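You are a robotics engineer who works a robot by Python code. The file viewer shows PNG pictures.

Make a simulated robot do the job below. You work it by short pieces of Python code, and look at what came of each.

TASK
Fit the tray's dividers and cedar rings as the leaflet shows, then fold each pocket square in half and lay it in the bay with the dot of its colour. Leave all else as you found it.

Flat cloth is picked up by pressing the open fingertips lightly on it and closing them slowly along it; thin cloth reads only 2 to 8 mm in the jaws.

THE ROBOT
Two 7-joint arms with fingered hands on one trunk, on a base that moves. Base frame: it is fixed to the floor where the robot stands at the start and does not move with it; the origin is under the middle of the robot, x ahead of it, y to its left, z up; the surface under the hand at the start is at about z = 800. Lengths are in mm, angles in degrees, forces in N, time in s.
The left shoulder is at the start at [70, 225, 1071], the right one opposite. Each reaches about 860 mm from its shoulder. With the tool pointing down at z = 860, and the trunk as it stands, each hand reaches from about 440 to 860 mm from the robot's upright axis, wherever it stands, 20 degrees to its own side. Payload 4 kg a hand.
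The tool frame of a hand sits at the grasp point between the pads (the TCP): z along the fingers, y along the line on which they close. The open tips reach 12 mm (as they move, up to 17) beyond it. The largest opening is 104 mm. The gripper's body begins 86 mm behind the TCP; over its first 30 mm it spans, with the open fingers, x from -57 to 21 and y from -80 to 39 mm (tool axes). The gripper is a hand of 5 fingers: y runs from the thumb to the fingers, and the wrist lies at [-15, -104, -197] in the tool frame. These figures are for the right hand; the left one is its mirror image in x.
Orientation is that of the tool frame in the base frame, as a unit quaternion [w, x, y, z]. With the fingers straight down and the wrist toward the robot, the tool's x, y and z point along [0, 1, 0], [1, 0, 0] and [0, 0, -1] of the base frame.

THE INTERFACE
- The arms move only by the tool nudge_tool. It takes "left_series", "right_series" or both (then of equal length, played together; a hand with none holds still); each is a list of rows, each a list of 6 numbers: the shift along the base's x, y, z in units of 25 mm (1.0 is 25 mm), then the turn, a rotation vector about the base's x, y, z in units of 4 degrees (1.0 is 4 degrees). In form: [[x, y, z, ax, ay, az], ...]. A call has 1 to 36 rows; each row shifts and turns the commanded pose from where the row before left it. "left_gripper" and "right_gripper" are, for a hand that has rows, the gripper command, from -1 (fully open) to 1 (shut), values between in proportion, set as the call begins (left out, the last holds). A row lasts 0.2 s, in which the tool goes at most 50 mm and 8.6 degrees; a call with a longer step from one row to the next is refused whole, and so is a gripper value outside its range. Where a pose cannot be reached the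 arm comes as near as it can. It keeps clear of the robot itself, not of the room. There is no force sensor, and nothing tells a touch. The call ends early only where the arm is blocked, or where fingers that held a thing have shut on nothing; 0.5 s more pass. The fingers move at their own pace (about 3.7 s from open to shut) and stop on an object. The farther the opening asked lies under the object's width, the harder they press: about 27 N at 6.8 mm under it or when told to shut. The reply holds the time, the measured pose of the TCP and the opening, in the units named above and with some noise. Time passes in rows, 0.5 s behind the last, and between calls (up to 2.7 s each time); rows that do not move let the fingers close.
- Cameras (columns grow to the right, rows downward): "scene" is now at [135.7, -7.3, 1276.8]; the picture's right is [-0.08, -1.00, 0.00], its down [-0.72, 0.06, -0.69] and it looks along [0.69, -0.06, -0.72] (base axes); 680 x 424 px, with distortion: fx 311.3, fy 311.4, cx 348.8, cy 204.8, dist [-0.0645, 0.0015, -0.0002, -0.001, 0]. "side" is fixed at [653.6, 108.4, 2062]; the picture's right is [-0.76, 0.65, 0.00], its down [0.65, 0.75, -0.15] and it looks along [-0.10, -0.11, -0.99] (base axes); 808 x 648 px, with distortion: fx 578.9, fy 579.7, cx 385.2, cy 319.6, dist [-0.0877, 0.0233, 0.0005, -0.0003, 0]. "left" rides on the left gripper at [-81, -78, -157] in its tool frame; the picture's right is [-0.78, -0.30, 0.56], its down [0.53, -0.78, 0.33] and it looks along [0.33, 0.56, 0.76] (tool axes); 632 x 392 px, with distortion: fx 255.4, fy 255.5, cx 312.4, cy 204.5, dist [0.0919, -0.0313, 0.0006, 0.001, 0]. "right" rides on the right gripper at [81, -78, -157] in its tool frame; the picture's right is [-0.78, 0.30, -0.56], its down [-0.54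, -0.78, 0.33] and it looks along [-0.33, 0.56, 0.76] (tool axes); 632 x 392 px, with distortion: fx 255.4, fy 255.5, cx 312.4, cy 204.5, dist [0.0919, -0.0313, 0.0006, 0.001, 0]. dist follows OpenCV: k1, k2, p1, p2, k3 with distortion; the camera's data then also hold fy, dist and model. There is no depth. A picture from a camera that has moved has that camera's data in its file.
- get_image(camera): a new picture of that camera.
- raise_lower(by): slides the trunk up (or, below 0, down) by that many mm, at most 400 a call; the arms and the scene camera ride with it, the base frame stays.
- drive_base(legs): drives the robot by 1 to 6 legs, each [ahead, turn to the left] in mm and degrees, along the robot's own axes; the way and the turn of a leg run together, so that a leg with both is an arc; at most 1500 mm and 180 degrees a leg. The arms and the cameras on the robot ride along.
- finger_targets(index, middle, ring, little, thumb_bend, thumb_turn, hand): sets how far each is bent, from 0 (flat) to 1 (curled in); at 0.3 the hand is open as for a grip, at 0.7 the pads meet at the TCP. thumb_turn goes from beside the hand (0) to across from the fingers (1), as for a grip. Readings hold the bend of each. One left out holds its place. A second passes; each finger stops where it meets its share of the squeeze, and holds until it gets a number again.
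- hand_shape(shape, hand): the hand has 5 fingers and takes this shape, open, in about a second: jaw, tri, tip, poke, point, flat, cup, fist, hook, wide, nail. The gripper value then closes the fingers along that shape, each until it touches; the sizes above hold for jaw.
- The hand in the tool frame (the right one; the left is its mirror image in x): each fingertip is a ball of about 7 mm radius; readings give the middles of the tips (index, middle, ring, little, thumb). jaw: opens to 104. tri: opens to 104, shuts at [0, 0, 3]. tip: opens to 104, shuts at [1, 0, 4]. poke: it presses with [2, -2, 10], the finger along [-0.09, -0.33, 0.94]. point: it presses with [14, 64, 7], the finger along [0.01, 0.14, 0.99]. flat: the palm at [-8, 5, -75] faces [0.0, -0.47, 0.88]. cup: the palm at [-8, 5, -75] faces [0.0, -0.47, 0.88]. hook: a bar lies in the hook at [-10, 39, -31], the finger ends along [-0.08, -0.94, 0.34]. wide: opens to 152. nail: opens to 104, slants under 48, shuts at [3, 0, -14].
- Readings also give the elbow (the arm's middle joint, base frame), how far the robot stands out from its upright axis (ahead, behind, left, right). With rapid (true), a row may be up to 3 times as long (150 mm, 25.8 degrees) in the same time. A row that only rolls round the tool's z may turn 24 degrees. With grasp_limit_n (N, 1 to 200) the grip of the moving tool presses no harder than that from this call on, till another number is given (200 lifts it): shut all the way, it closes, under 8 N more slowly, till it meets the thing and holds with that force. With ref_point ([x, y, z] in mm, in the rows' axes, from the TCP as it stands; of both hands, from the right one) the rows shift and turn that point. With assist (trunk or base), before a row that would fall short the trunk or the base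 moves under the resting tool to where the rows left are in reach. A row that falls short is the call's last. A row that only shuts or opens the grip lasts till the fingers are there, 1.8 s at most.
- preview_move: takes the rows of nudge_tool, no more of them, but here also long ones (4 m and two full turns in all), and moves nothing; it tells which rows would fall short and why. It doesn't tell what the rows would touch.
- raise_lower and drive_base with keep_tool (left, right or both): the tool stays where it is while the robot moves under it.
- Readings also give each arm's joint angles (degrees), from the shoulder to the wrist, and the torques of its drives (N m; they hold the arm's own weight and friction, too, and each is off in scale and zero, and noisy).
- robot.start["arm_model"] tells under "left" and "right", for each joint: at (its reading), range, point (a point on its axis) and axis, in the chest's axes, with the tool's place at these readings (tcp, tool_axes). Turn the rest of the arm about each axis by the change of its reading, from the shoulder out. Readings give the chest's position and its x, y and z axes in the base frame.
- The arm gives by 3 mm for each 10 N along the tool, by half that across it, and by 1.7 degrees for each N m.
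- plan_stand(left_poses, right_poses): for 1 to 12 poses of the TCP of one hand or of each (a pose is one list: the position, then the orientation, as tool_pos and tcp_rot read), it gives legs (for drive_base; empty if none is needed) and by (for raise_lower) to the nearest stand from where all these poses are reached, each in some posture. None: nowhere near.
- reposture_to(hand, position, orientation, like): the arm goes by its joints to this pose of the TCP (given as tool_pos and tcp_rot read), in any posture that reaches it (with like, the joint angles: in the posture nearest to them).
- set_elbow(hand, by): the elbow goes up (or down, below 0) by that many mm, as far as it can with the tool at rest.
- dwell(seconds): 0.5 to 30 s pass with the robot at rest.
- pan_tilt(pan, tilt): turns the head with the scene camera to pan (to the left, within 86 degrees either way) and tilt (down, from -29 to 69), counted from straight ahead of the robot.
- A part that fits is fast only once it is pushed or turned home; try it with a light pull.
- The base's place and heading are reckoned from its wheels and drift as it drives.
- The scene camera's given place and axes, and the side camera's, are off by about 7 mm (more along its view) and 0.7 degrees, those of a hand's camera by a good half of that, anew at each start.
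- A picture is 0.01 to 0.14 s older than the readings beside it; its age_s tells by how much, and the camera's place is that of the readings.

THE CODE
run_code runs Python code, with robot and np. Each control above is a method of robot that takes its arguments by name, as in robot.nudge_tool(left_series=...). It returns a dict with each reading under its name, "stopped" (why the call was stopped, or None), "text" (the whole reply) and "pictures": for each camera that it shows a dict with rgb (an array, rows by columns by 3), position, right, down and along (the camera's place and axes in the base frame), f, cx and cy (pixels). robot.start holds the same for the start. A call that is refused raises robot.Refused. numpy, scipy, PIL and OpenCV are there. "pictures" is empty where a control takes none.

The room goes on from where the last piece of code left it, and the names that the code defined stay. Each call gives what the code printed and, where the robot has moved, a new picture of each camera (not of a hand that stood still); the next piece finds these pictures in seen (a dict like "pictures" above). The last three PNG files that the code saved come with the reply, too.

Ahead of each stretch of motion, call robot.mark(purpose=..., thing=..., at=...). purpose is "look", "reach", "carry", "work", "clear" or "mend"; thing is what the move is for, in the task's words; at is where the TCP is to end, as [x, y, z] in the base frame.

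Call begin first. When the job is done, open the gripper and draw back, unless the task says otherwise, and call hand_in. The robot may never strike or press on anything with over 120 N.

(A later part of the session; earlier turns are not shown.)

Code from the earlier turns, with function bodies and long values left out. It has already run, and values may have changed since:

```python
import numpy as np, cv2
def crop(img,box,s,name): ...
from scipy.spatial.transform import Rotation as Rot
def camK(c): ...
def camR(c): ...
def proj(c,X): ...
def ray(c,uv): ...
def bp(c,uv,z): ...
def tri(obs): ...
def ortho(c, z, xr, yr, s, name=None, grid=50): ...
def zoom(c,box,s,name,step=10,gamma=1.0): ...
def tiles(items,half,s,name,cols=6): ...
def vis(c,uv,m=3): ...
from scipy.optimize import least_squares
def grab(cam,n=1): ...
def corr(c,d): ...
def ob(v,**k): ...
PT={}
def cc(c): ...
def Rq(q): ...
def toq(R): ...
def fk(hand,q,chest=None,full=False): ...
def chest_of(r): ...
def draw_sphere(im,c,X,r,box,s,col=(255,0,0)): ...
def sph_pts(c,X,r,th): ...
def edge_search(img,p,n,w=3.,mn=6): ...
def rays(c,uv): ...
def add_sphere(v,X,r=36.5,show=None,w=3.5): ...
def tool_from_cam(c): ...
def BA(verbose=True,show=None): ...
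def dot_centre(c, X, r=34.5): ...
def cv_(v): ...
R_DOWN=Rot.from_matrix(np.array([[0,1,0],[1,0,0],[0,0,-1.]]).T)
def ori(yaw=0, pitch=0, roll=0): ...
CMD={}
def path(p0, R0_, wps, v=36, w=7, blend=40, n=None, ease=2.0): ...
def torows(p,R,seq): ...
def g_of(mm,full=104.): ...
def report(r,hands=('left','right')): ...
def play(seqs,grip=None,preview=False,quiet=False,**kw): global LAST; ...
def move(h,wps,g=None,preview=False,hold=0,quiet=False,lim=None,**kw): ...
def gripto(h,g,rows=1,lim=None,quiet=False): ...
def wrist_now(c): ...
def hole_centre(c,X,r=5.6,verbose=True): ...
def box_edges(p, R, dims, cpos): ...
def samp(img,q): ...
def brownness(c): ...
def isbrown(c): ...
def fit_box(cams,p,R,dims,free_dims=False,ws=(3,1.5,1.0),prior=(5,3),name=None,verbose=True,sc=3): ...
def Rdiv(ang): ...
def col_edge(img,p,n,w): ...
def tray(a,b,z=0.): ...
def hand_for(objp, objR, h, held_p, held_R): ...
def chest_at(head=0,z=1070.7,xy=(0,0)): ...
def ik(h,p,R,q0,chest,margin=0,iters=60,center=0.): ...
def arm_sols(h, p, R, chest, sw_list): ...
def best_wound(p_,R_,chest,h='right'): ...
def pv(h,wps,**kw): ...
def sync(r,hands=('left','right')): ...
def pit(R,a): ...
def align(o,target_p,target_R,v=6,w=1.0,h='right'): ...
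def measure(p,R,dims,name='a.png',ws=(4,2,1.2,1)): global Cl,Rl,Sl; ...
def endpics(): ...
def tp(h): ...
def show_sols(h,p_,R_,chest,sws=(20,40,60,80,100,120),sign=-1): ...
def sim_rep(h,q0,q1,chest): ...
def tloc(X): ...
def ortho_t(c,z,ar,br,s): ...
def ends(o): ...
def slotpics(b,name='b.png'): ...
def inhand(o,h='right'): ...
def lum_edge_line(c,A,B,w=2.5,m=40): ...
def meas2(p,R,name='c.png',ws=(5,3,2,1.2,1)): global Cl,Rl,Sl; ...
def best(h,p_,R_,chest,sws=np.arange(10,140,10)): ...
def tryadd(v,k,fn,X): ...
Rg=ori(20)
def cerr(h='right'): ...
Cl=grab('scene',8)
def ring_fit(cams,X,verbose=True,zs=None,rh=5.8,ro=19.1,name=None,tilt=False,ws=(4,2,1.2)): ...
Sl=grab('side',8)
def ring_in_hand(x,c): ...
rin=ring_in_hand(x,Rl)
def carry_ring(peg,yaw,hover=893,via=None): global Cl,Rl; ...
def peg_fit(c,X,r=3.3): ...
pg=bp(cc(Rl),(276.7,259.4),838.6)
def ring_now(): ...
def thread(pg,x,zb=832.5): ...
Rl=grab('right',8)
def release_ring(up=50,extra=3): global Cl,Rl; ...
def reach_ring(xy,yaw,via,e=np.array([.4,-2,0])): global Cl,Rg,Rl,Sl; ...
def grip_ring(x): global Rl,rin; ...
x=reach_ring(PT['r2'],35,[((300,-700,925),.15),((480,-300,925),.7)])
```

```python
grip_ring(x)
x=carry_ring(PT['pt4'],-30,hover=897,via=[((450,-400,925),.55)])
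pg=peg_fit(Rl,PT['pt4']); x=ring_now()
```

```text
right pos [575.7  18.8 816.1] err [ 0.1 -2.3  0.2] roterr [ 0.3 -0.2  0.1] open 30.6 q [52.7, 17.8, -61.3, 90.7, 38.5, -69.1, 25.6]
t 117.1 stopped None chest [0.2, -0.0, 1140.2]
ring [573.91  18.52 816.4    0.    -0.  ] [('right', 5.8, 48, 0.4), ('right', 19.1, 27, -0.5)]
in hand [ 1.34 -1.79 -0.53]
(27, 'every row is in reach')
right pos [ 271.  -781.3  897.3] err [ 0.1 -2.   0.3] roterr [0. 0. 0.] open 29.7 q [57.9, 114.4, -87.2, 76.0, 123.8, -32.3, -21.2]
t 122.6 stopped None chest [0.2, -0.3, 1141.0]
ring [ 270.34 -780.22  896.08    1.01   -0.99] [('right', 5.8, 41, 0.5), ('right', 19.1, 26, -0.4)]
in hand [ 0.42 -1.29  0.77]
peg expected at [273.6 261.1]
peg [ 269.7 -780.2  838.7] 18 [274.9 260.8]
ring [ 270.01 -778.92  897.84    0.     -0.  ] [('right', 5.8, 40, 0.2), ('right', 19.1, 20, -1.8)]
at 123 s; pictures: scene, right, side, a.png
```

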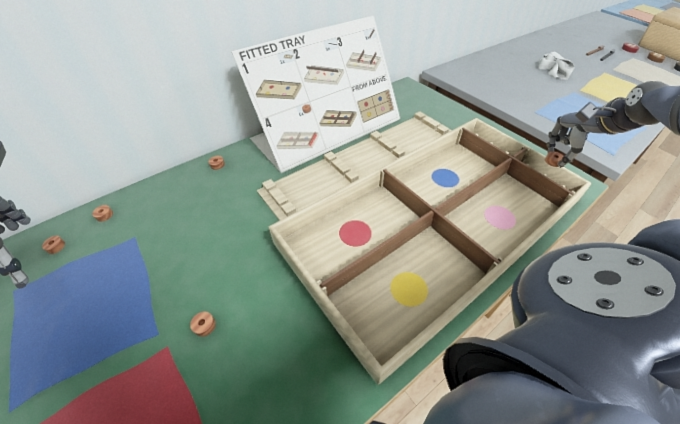

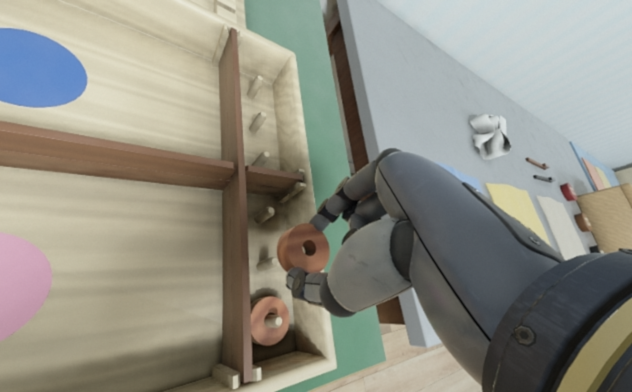

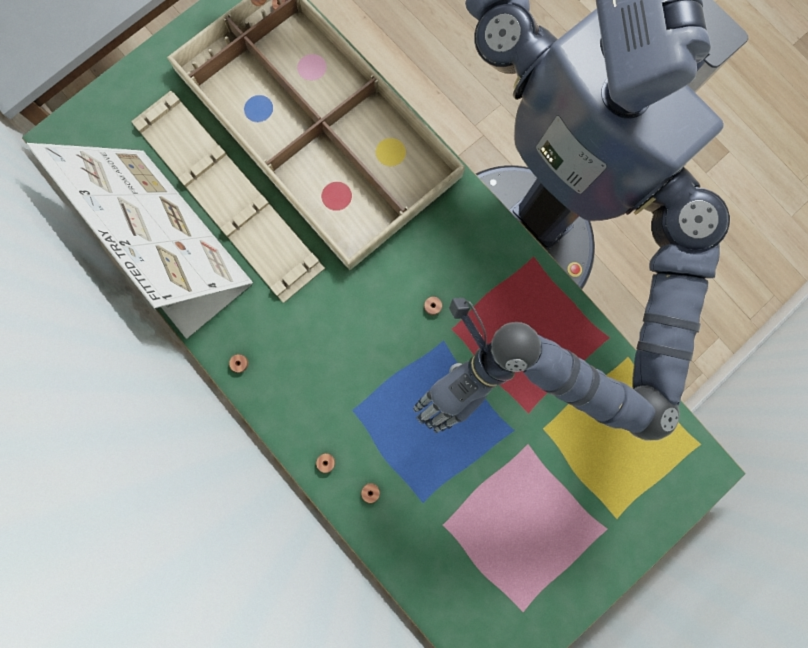

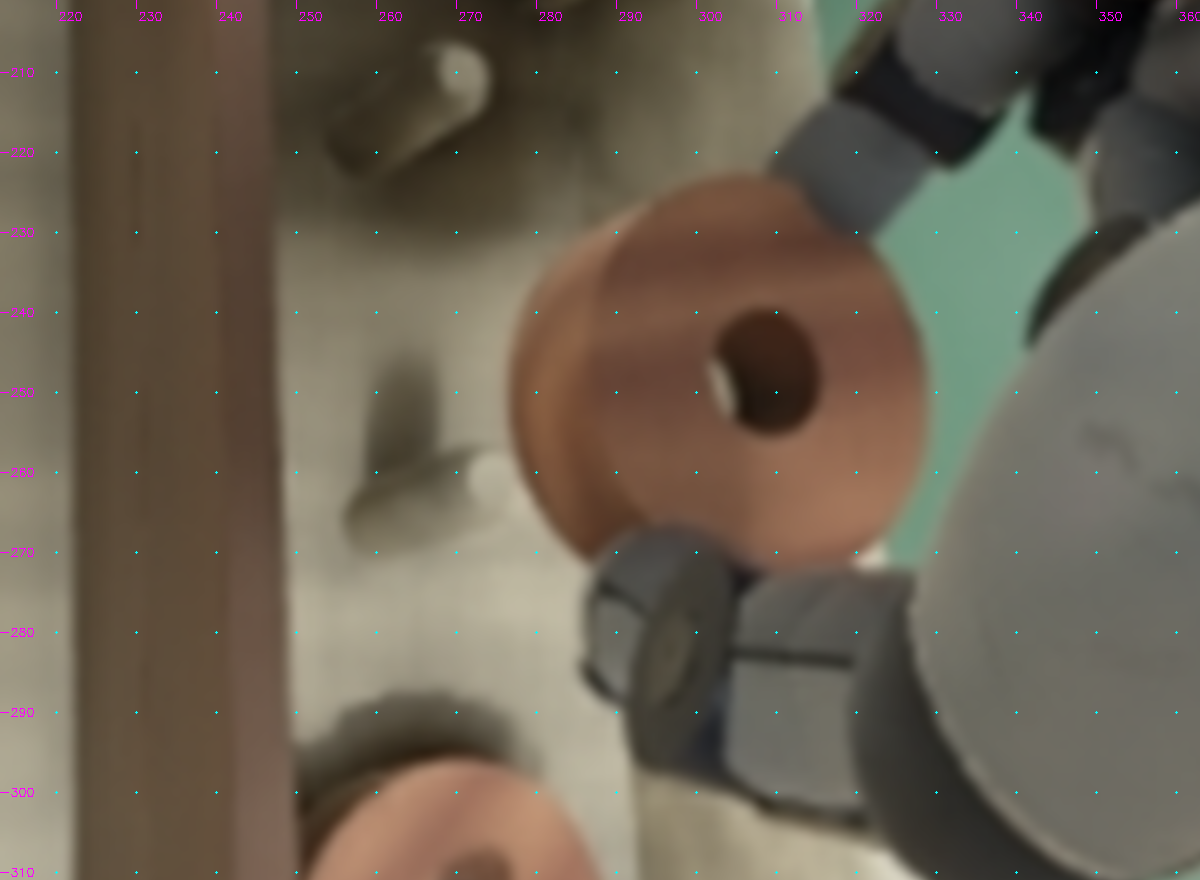

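```python
pg=np.array([269.9,-779.7,838.7])
thread(pg,x)
Rl=grab('right',8); x=ring_now(); p,R=tool_from_cam(Rl); x2=ring_fit([cc(Rl)],x[:3],zs=3,tilt=True,name='a.png'); print(ring_in_hand(x2,Rl))
```

```text
offset [-0.11 -0.78  0.  ]
right pos [ 270.7 -782.2  848.6] err [-0.1 -2.2  0.7] roterr [-0.1  0.1  0. ] open 30.8 q [62.1, 110.7, -96.6, 73.7, 127.4, -26.8, -25.5]
t 124.5 stopped None chest [0.1, -0.1, 1141.0]
deflection [-0.24  0.    0.57]
ring [ 269.43 -780.67  849.27    0.      0.  ] [('right', 5.8, 48, -0.0), ('right', 19.1, 18, -0.9)]
ring [ 269.49 -780.91  848.89    1.22    0.02] [('right', 5.8, 48, 0.3), ('right', 19.1, 22, -0.3)]
[ 0.2451835  -1.77253545 -0.61688768]
at 124 s; pictures: scene, right, side, a.png
```

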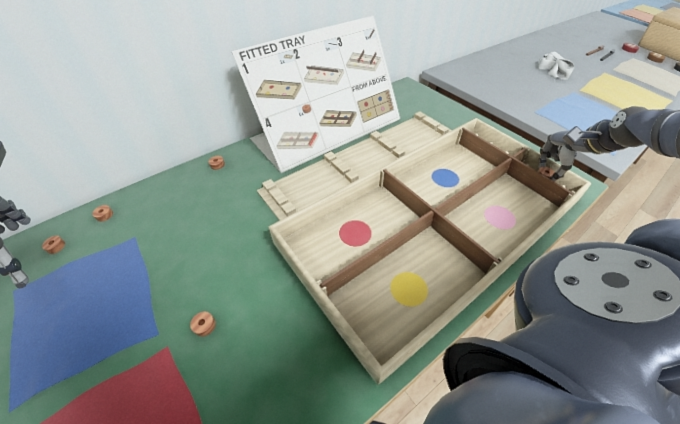

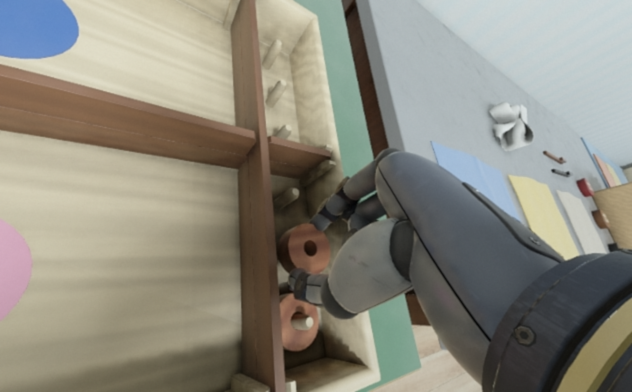

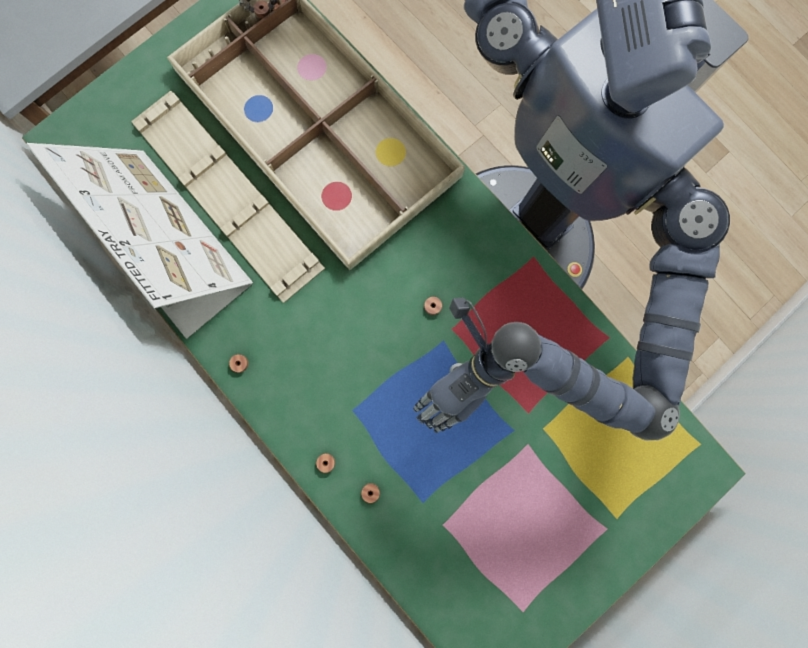

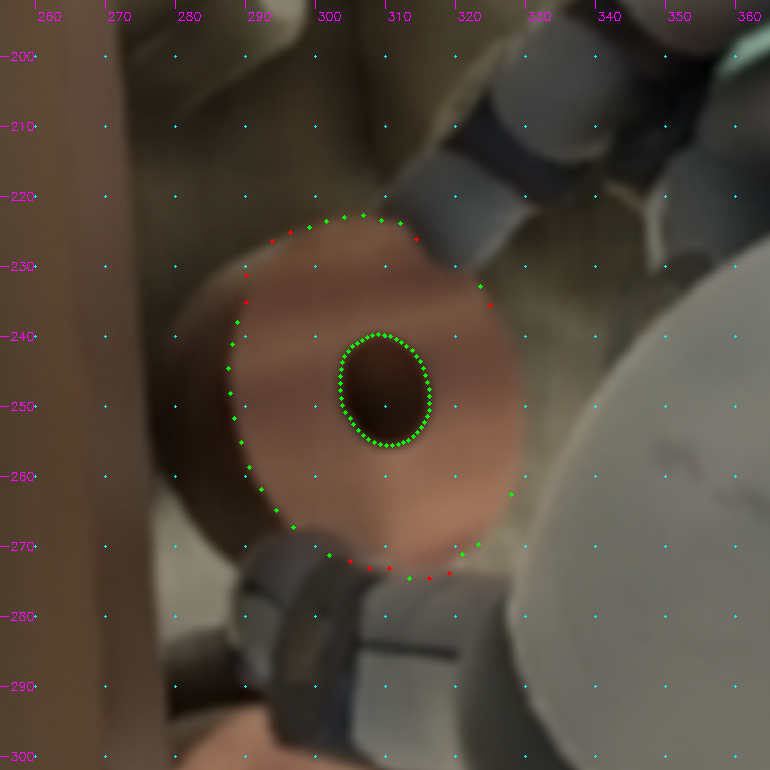

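```python
release_ring(extra=0)
xr=ring_fit([cc(Rl)],np.r_[pg[:2],824.4],zs=3,tilt=True,name='b.png')
assert abs(xr[2]-824.4)<3
x=reach_ring(PT['r1'],15,[((330,-680,925),.15),((440,-250,925),.7)])
```

```text
right pos [ 270.8 -782.6  898.1] err [-0.  -2.6  0.2] roterr [-0.1  0.1 -0.1] open 43.2 q [58.5, 114.4, -87.3, 75.8, 123.2, -32.7, -21.0]
t 127.1 stopped None chest [0.1, -0.3, 1141.0]
ring [ 269.61 -778.04  823.89   -0.07    0.88] [('right', 5.8, 23, 0.6), ('right', 19.1, 37, -0.1)]
(23, 'every row is in reach')
right pos [439.   19.3 845.2] err [ 0.4 -2.7  0.2] roterr [ 0.2 -0.3 -0. ] open 54.7 q [47.5, 18.4, -68.2, 120.6, 20.5, -98.0, 62.3]
t 131.9 stopped None chest [0.2, 0.3, 1141.2]
ring [437.71  20.28 816.4    0.     0.  ] [('right', 5.8, 48, -0.3), ('right', 19.1, 41, 0.0)]
at 132 s; pictures: scene, right, side, b.png, a.png
```

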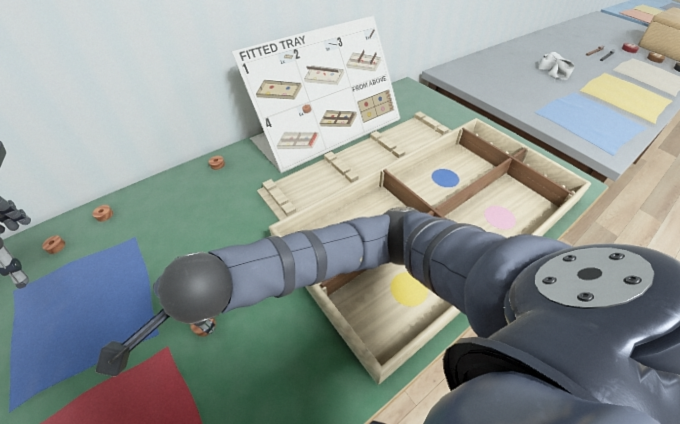

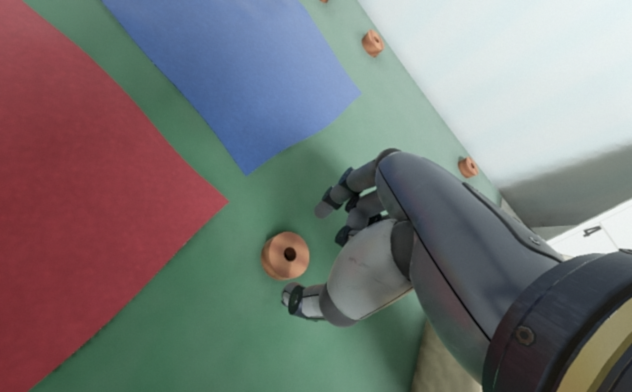

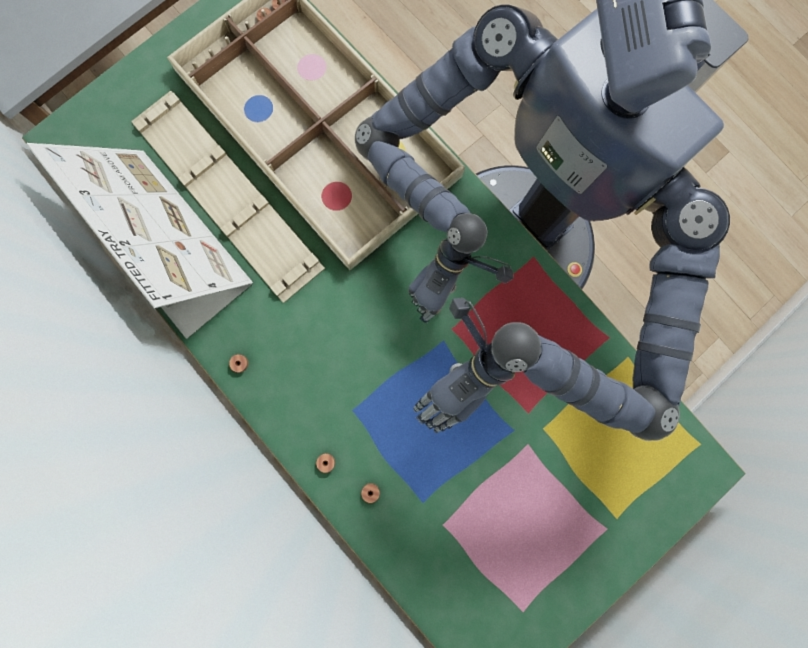

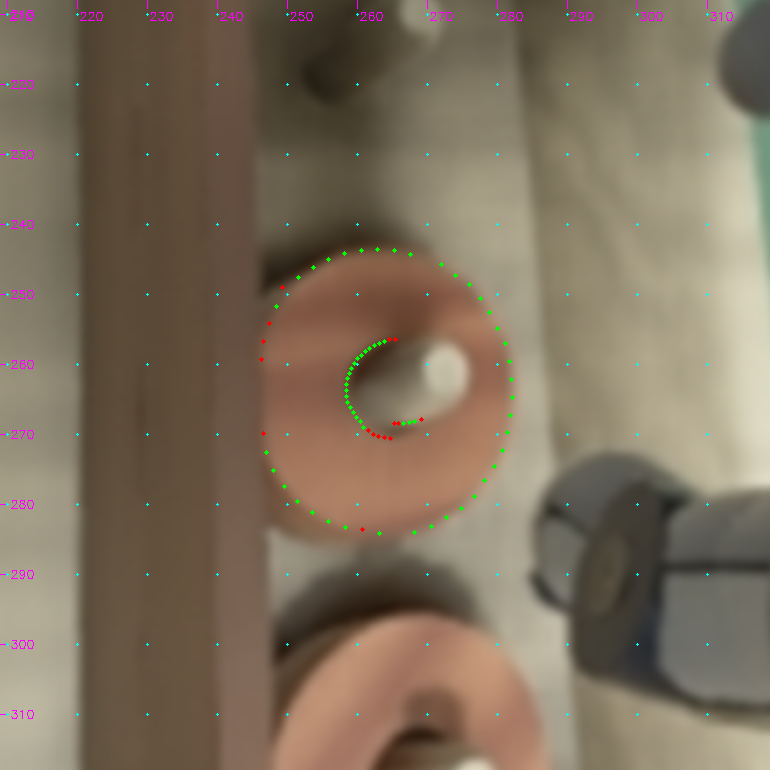

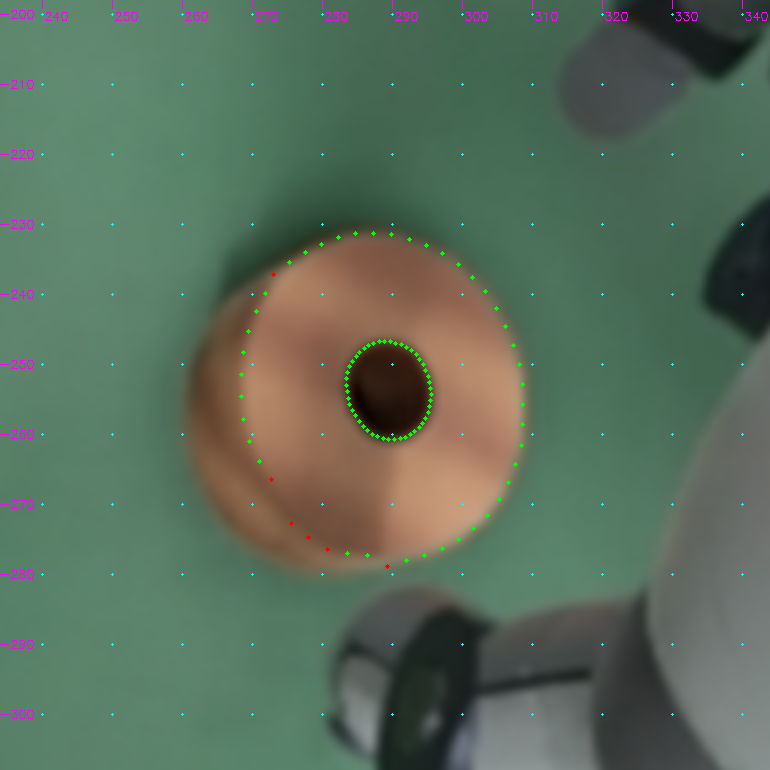

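```python
Rcl=Rl
grip_ring(x)
x=carry_ring(PT['pt3'],-132,hover=897,via=[((460,-330,925),.3),((400,-640,925),.7)])
pg=peg_fit(Rl,PT['pt3']); x=ring_now()
```

```text
right pos [438.3  19.8 816. ] err [ 0.1 -3.1  0.6] roterr [ 0.2 -0.3 -0. ] open 32.9 q [44.7, 19.2, -70.3, 118.6, 17.2, -94.0, 62.5]
t 135.0 stopped None chest [0.2, -0.0, 1141.2]
ring [436.87  19.92 816.4   -0.    -0.  ] [('right', 5.8, 48, 0.4), ('right', 19.1, 34, 0.4)]
in hand [ 0.72 -1.6  -0.61]
(28, 'every row is in reach')
right pos [ 317.2 -781.4  898.1] err [-0.5 -3.   1.1] roterr [-0.4  0.2  0.1] open 32.7 q [27.2, 86.5, -31.1, 65.4, 53.3, -97.4, 108.3]
t 140.7 stopped None chest [-0.0, -0.2, 1140.2]
ring [ 318.76 -780.08  897.54   -0.91    0.18] [('right', 5.8, 48, 0.4), ('right', 19.1, 25, -0.4)]
in hand [ 0.14 -1.15 -0.03]
peg expected at [275.2 261.3]
peg [ 318.5 -779.3  838.7] 12 [275.4 261.3]
ring [ 319.43 -780.    898.51   -0.     -0.  ] [('right', 5.8, 48, 0.4), ('right', 19.1, 22, -0.7)]
at 141 s; pictures: scene, right, side, a.png
```

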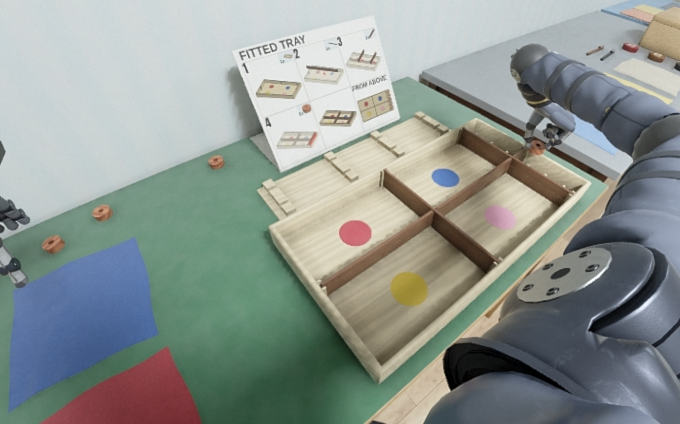

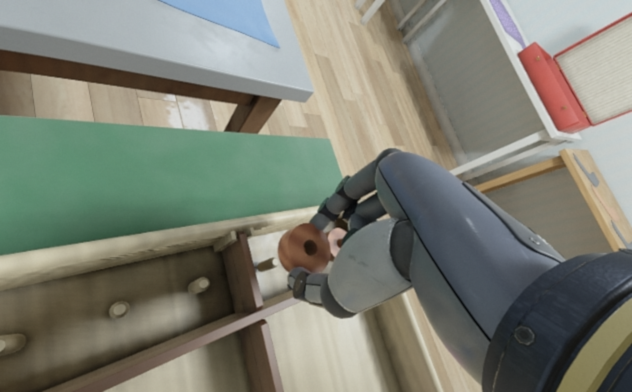

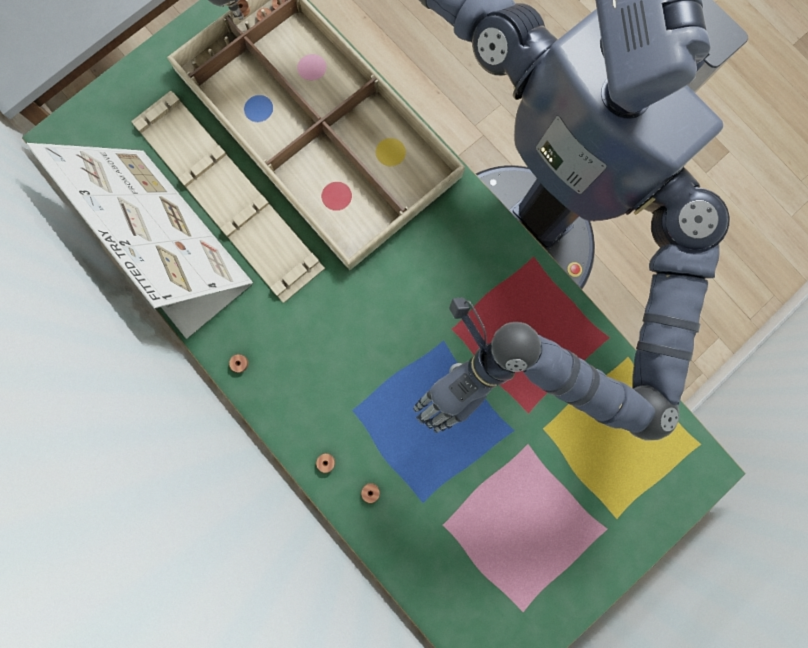

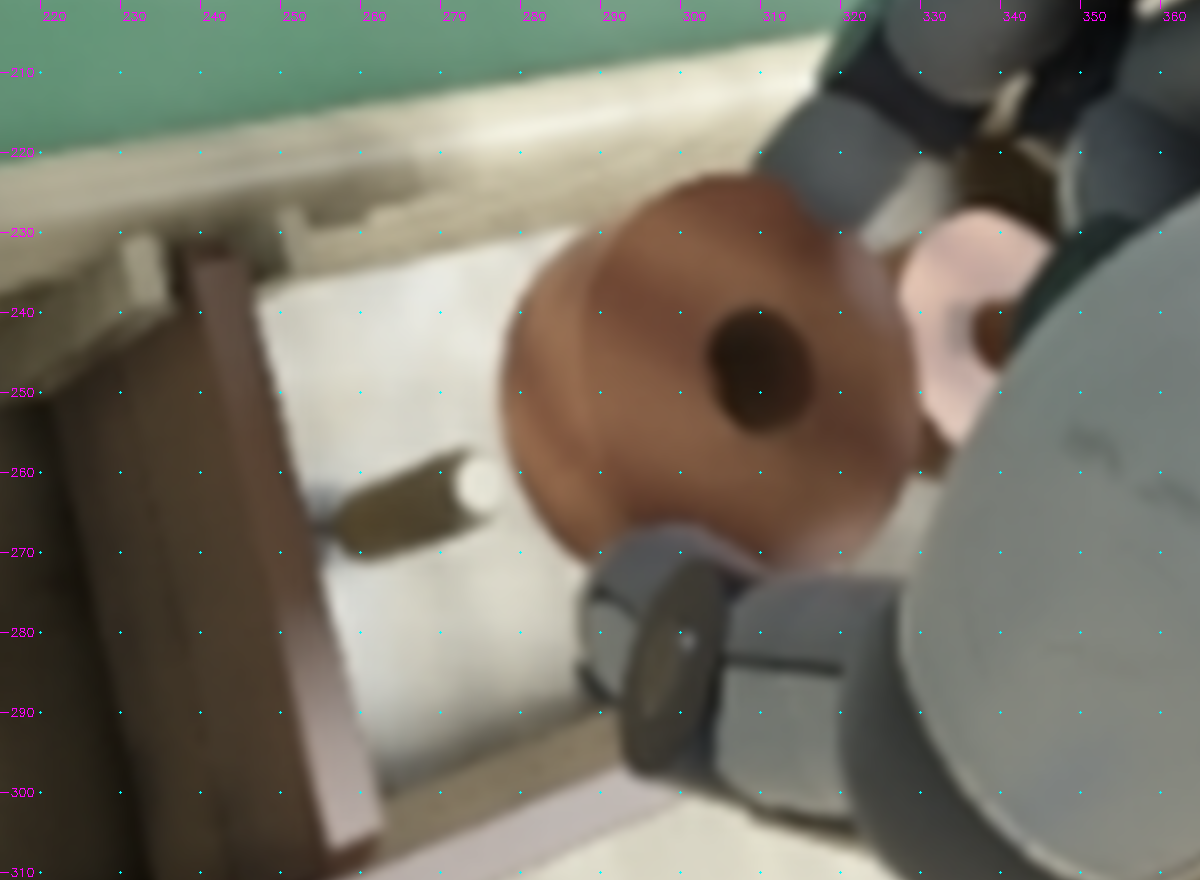

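```python
pg=np.array([318.9,-779.3,838.7])
thread(pg,x,zb=833.8)
Rl=grab('right',8); x=ring_now(); x2=ring_fit([cc(Rl)],x[:3],zs=3,tilt=True); print(ring_in_hand(x2,Rl)); zoom(Rl,(230,190,380,340),7,'a.png')
```

```text
offset [-0.53  0.7   0.  ]
right pos [ 316.6 -780.4  849.4] err [-0.6 -2.7  0.9] roterr [-0.4  0.2  0.1] open 32.7 q [23.5, 83.9, -33.0, 63.7, 53.7, -92.2, 111.4]
t 142.8 stopped None chest [0.2, -0.3, 1140.2]
deflection [ 0.06  0.38 -0.06]
ring [ 319.12 -778.96  849.94   -0.     -0.  ] [('right', 5.8, 48, 0.4), ('right', 19.1, 26, -1.1)]
ring [ 317.19 -779.14  847.22   -0.57    1.44] [('right', 5.8, 48, 0.4), ('right', 19.1, 30, -0.5)]
[-0.59653251 -0.31514091  1.71042613]
at 143 s; pictures: scene, right, side, a.png
```

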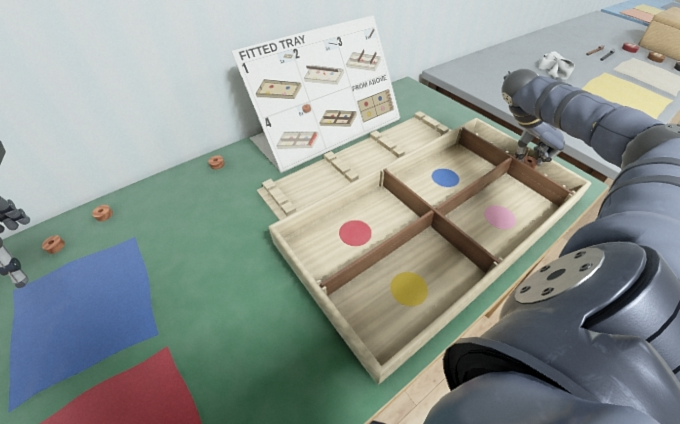

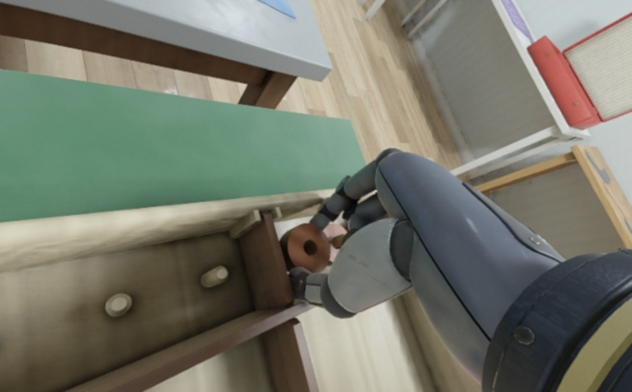

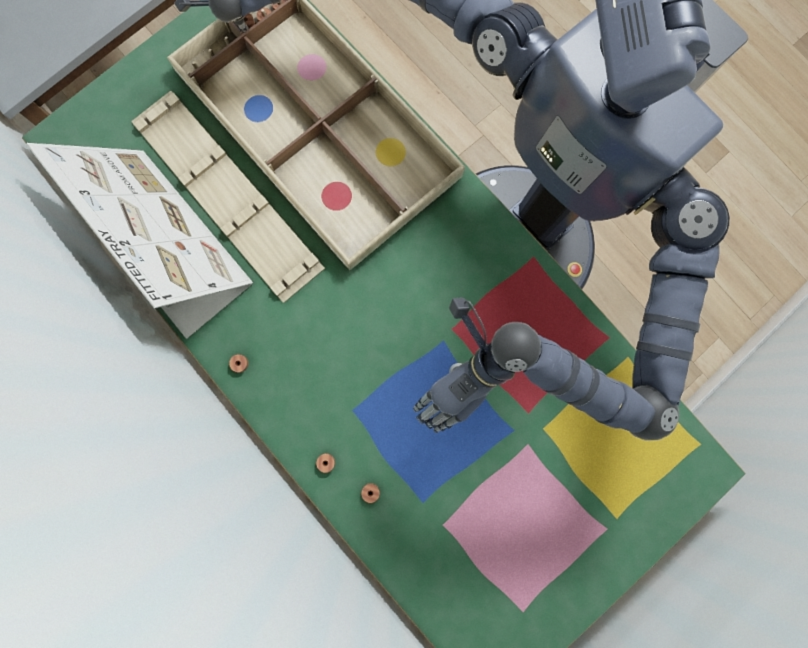

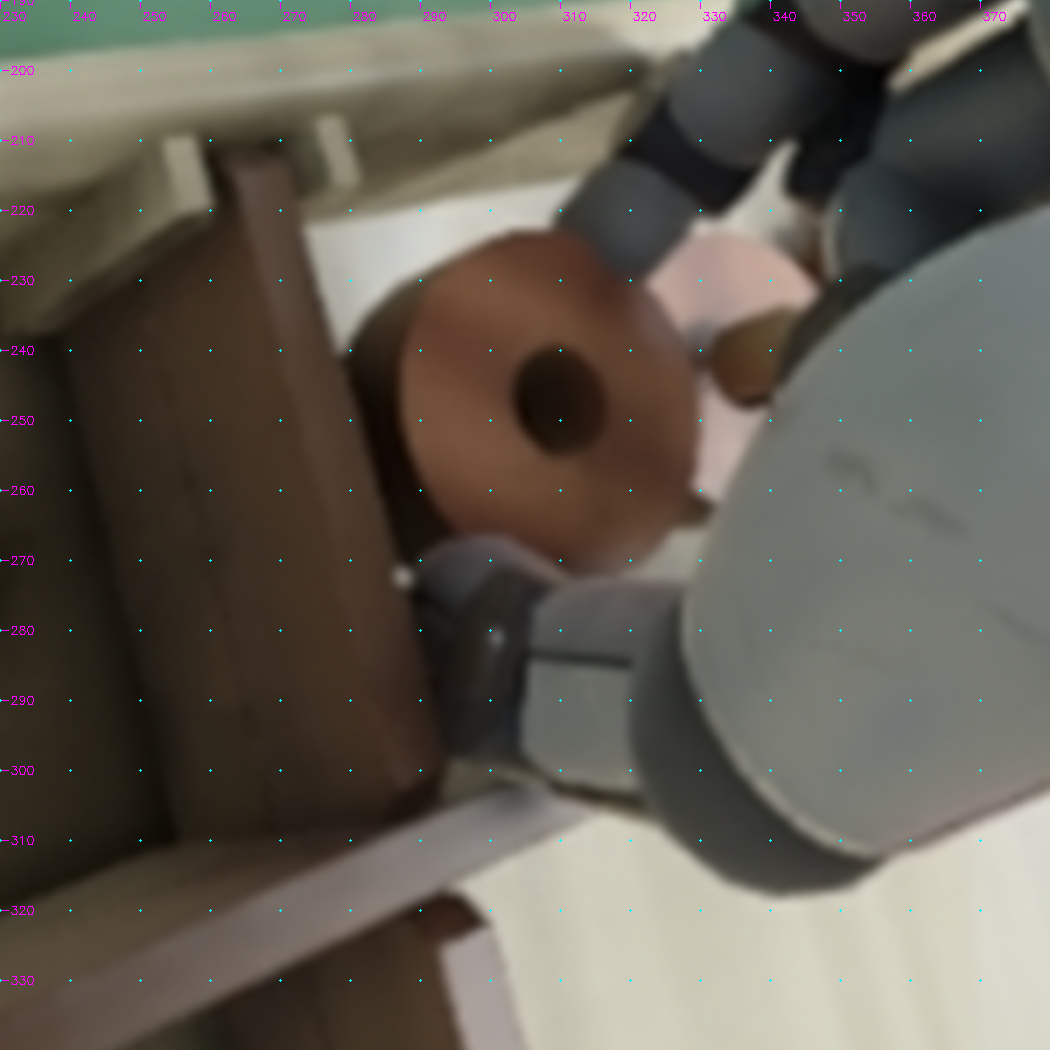

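```python
def release_ring(up=50,shift=0):
    global Rl,Cl
    p0,R0_=CMD['right']; d=R0_.apply([0,shift,0])
    robot.mark(purpose='clear',thing='cedar ring',at=[float(p0[0]),float(p0[1]),float(p0[2]+up)])
    s=[(p0+d*.3,R0_),(p0+d*.7,R0_),(p0+d,R0_)]+path(p0+d,R0_,[(p0+d+[0,0,up],None)],v=20)
    play({'right':s},{'right':g_of(43)})
    Rl=grab('right',8); Cl=grab('scene',6)
release_ring(shift=3.5)
xr=ring_fit([cc(Rl)],np.r_[pg[:2],824.4],zs=3,tilt=True,name='b.png')
Sl=grab('side',8); zoom(Sl,(470,0,760,290),4,'a.png')
```

```text
right pos [ 314.6 -783.5  899.7] err [-0.2 -3.2  1.2] roterr [-0.4  0.2  0.2] open 42.8 q [26.2, 87.1, -30.6, 65.4, 53.9, -97.0, 108.1]
t 144.8 stopped None chest [0.2, -0.2, 1140.2]
ring [ 318.73 -780.61  823.77    1.9     0.39] [('right', 5.8, 7, 0.0), ('right', 19.1, 15, -0.0)]
at 145 s; pictures: scene, right, side, b.png, a.png
```

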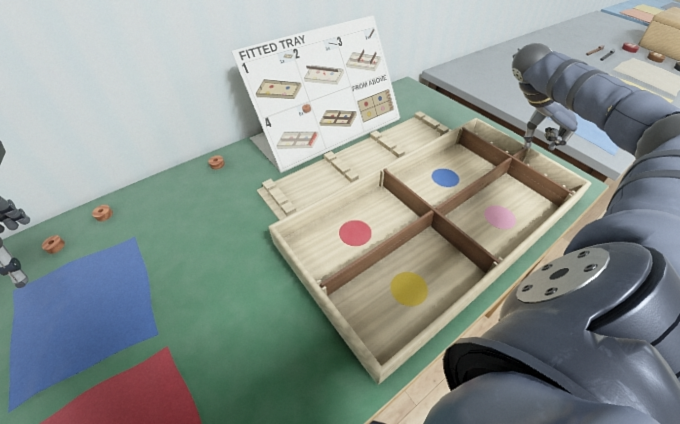

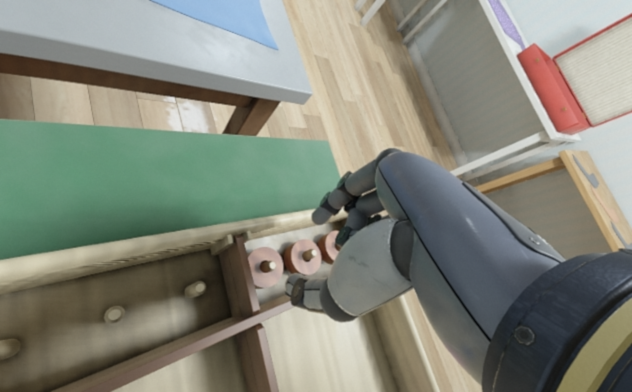

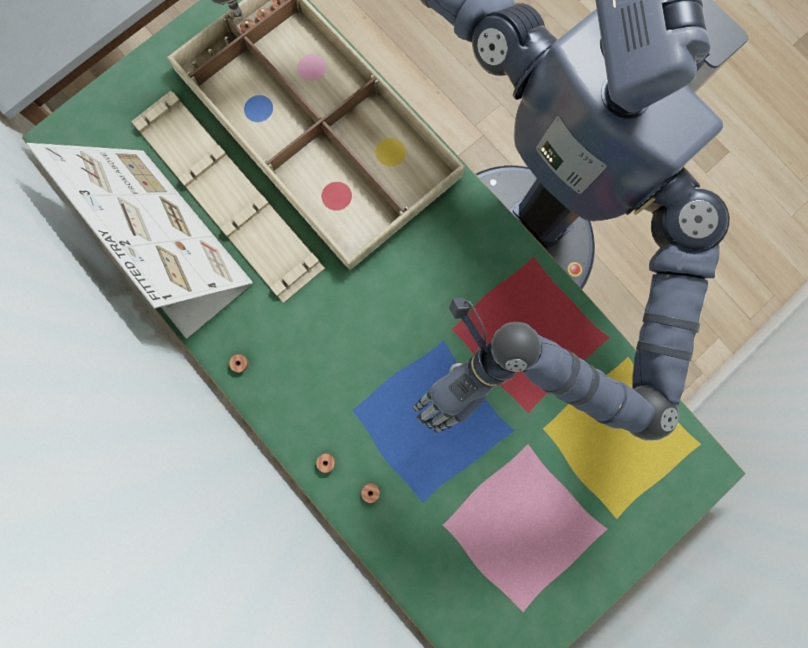

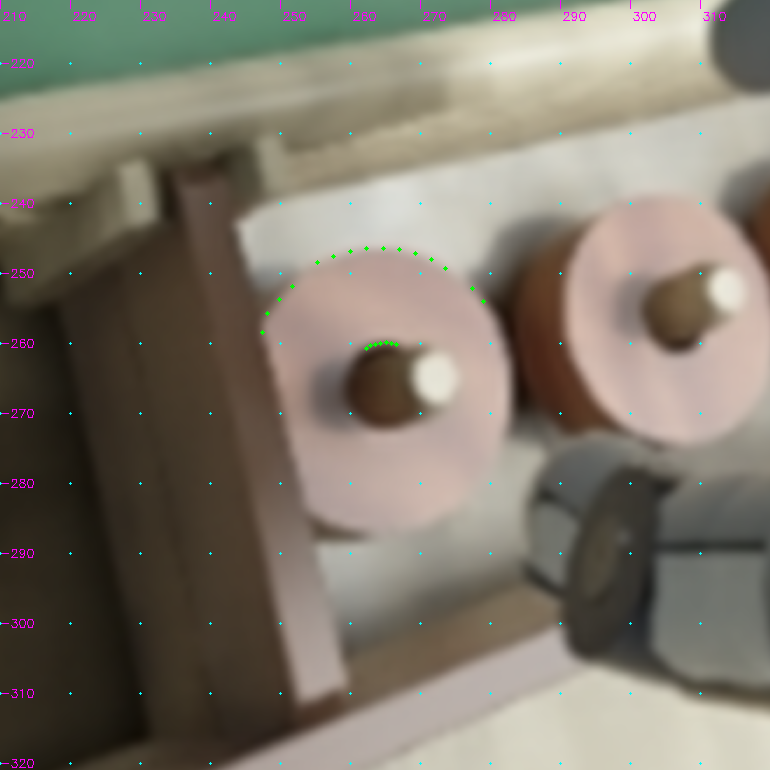

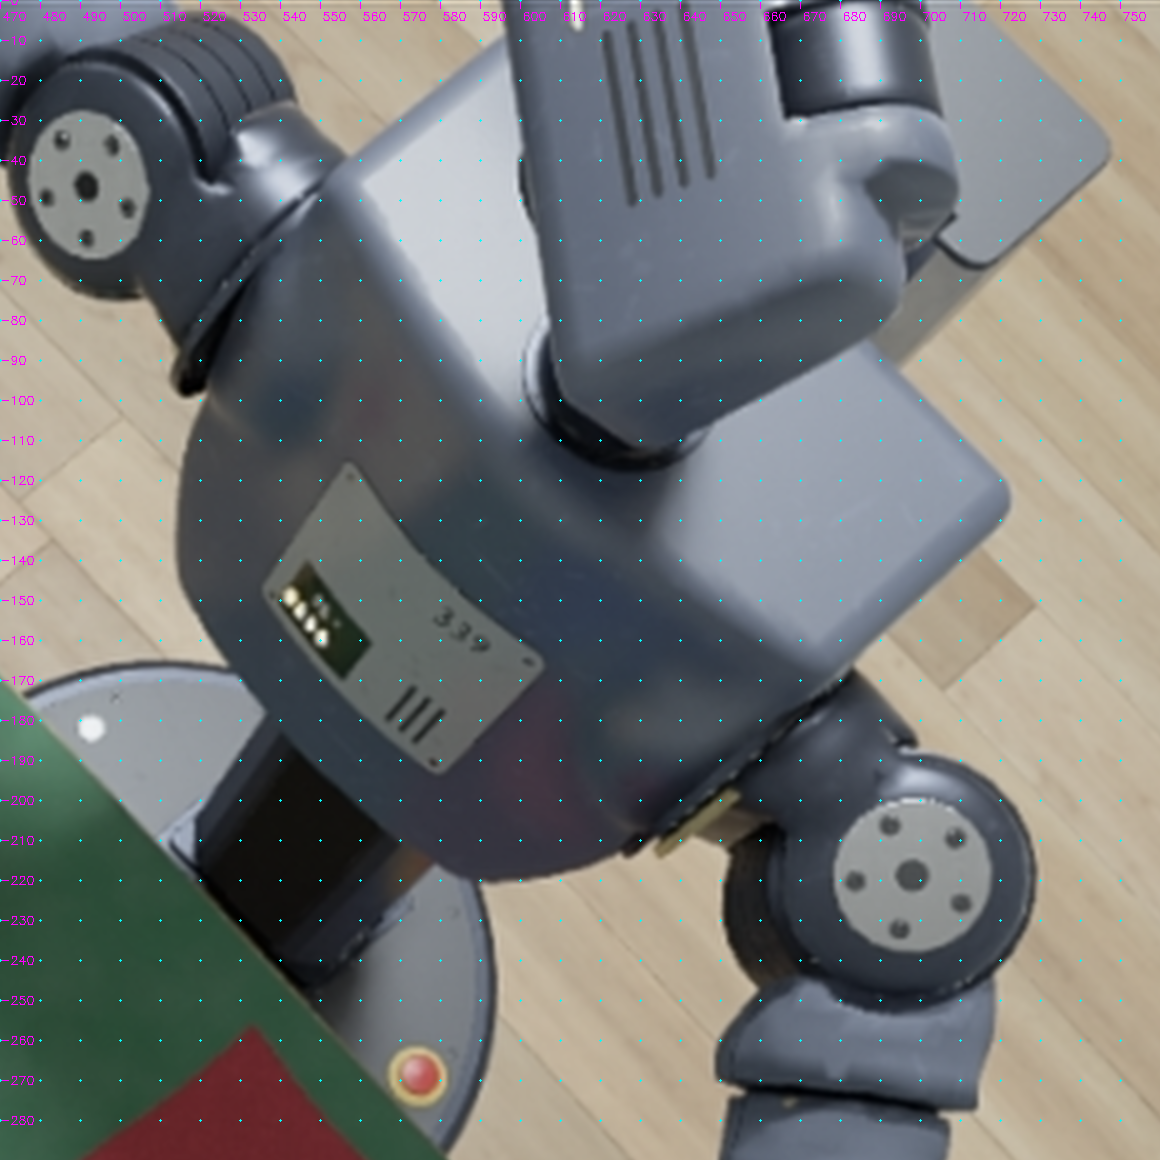

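```python
ODO={'R':np.eye(3),'t':np.zeros(3)}
_grab=grab
def totrue(c):
    if c['cam']=='side': return c
    c=dict(c); told=c.setdefault('told',(c['position'].copy(),camR(c)))
    c['position']=ODO['R']@told[0]+ODO['t']; c['right'],c['down'],c['along']=told[1]@ODO['R'].T; return c
def grab(cam,n=1): return totrue(_grab(cam,n))
def torows(p,R,seq):
    rows=[]; M=ODO['R'].T
    for p1,R1 in seq:
        rows.append([float(a) for a in np.r_[M@(p1-p)/25,M@np.degrees((R1*R.inv()).as_rotvec())/4]]); p,R=p1,R1
    return rows
def report(r,hands=('left','right')):
    for h in hands:
        p=ODO['R']@np.array(r[h+'_tool_pos'])+ODO['t'];R=Rot.from_matrix(ODO['R'])*Rq(r[h+'_tcp_rot'])
        print(h,'pos',p.round(1),'err',(p-CMD[h][0]).round(1),'roterr',np.degrees((R*CMD[h][1].inv()).as_rotvec()).round(1),'open',r[h+'_opening'],'q',r[h+'_joint angles'])
    print('t',r['clock'],'stopped',r['stopped'],'chest',r['chest position'],'base',r['robot x, y, heading'])
def sph_meas(c,X,w=6):
    th=np.linspace(0,2*np.pi,72,endpoint=False); Xc=np.array(X,float); rr=36.66
    for w_ in (w,2.5,1.5):
        p=sph_pts(c,Xc,rr,th); n=sph_pts(c,Xc,rr+1,th)-p; n/=np.linalg.norm(n,axis=1)[:,None]
        e=edge_search(c['rgb'],p,n,w_); e=e[~np.isnan(e[:,0])]; D=rays(c,e)@camR(c)
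        f=lambda x:np.linalg.norm(np.cross(X+np.r_[x,0]-c['position'],D),axis=1)-rr
        best_=min((least_squares(f,(Xc-X)[:2]+d,loss='cauchy',f_scale=.4) for d in [np.zeros(2)]+([np.array(d) for d in [(5,0),(-5,0),(0,5),(0,-5)]] if w_==w else [])),key=lambda s:s.cost); Xc=X+np.r_[best_.x,0]
    return Xc,int((np.abs(f(best_.x))<.7).sum())
def localize(hands=('left','right')):
    S=grab('side',8); A=[];B=[]
    for h in hands:
        w_=wrist_now(grab(h,1)); m,n=sph_meas(cc(S),w_); print(h,'wrist off by',(m-w_).round(1),'inliers',n); A.append(w_[:2]);B.append(m[:2])
    A=np.array(A);B=np.array(B)
    f=lambda x:np.r_[((A@Rdiv(x[2])[:2,:2].T+x[:2]-B)/.6).ravel(),x[:2]/5,x[2]/1.5]
    x=least_squares(f,np.zeros(3)).x; print('correction',x.round(2))
    ODO['t']=Rdiv(x[2])@ODO['t']+np.r_[x[:2],0]; ODO['R']=Rdiv(x[2])@ODO['R']; sync(None)
robot.mark(purpose='reach',thing='cedar ring',at=[842,-164,815])
move('right',[((345,-740,935),ori(-118)),((560,-430,950),ori(-28))],v=42,w=8,g=g_of(56))
r=robot.drive_base(legs=[[0,36]]); LAST=r; sync(r); report(r)
localize(); report(r)
```

```text
right pos [ 559.8 -433.   951. ] err [-0.2 -3.   1. ] roterr [0.  0.  0.3] open 54.5 q [46.8, 64.5, -32.9, 103.8, 46.5, -87.2, 51.2]
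t 148.5 stopped None chest [0.1, -0.3, 1139.5] base [0.4, -1.0, -0.2]
left pos [ 351.5  465.1 1017.8] err [ 0.   0.5 -0.2] roterr [-0.   0.1 -0. ] open 103.7 q [74.2, 39.8, -55.9, 110.8, 52.7, -98.1, 56.2]
right pos [706.4 -10.7 951.2] err [-0.2  0.   0.3] roterr [0.  0.1 0. ] open 54.5 q [46.7, 64.6, -32.9, 104.0, 46.6, -87.3, 51.4]
t 150.9 stopped None chest [-0.3, 0.1, 1139.5] base [-0.7, -3.2, 37.0]
left wrist off by [ 2.1 -0.4  0. ] inliers 51
right wrist off by [ 0.2 -3.7  0. ] inliers 43
correction [ 0.03  0.54 -0.34]
left pos [ 354.3  463.5 1017.8] err [ 0.   0.5 -0.2] roterr [-0.   0.1 -0. ] open 103.7 q [74.2, 39.8, -55.9, 110.8, 52.7, -98.1, 56.2]
right pos [706.4 -14.4 951.2] err [-0.2  0.   0.3] roterr [0.  0.1 0. ] open 54.5 q [46.7, 64.6, -32.9, 104.0, 46.6, -87.3, 51.4]
t 150.9 stopped None chest [-0.3, 0.1, 1139.5] base [-0.7, -3.2, 37.0]
at 151 s; pictures: scene, right, left, side
```

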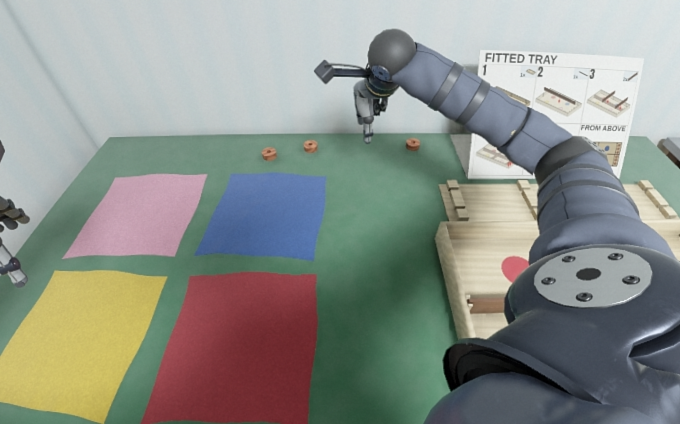

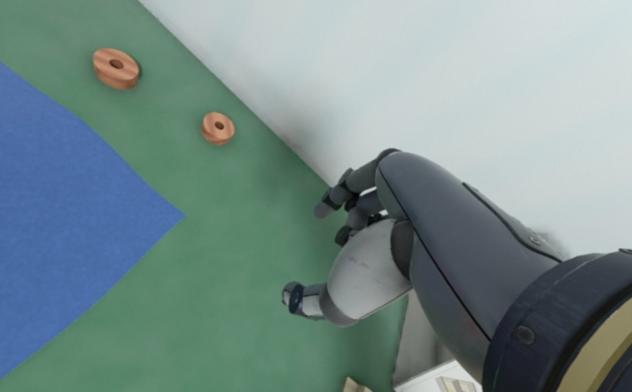

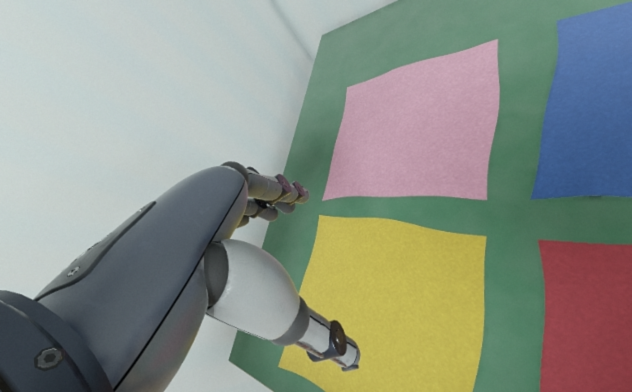

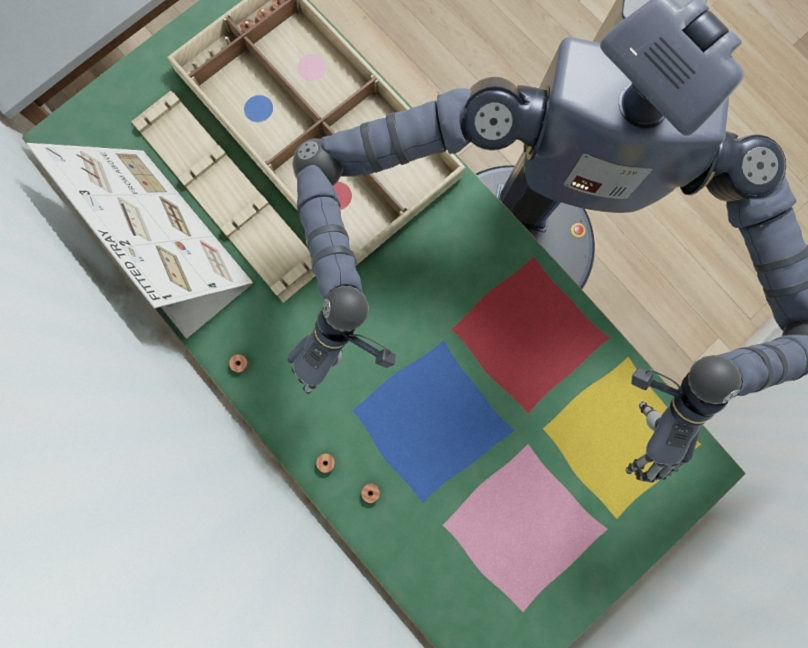

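```python
Cc0=grab('scene',10); Sc0=grab('side',10); Lc0=grab('left',8)
print('leaflet shadow corner on the wall',tri([(cv_('S0'),(143,343)),(cv_('C0'),(432.5,49))]))
for k in ['r4','r5','r6']: hole_centre(Cc0,PT[k]); print('   ',PT[k].round(1))
ch=chest_at(36.7,1140,(-.7,-2.6))
for k,ys in [('r4',(0,10,20)),('r5',(10,20,30)),('r6',(20,30,40))]:
    print(k,[(y,(lambda b:None if b is None else (round(b[2]),b[0]))(best('right',np.r_[PT[k][:2],815],ori(y),ch))) for y in ys])
ortho(cc(Sc0),801,(150,780),(30,700),2,'a.png')
```

```text
leaflet shadow corner on the wall (array([ 928.96660866, -274.50054036,  994.21887325]), [1.4547650221160078, 1.4547650221159016])
hole [ 841.9 -163.2  816.7] 6.0 15
    [ 842.3 -163.9  816.7]
hole [835.8 122.9 816.6] 4.6 24
    [836.1 122.6 816.6]
hole [804.9 233.  816.6] 5.6 23
    [805.  232.8 816.6]
r4 [(0, (62, 80)), (10, (60, 70)), (20, (56, 60))]
r5 [(10, (43, 30)), (20, (43, 20)), (30, (41, 10))]
r6 [(20, (29, 10)), (30, (28, 10)), (40, (24, 10))]
at 151 s; pictures: a.png
```

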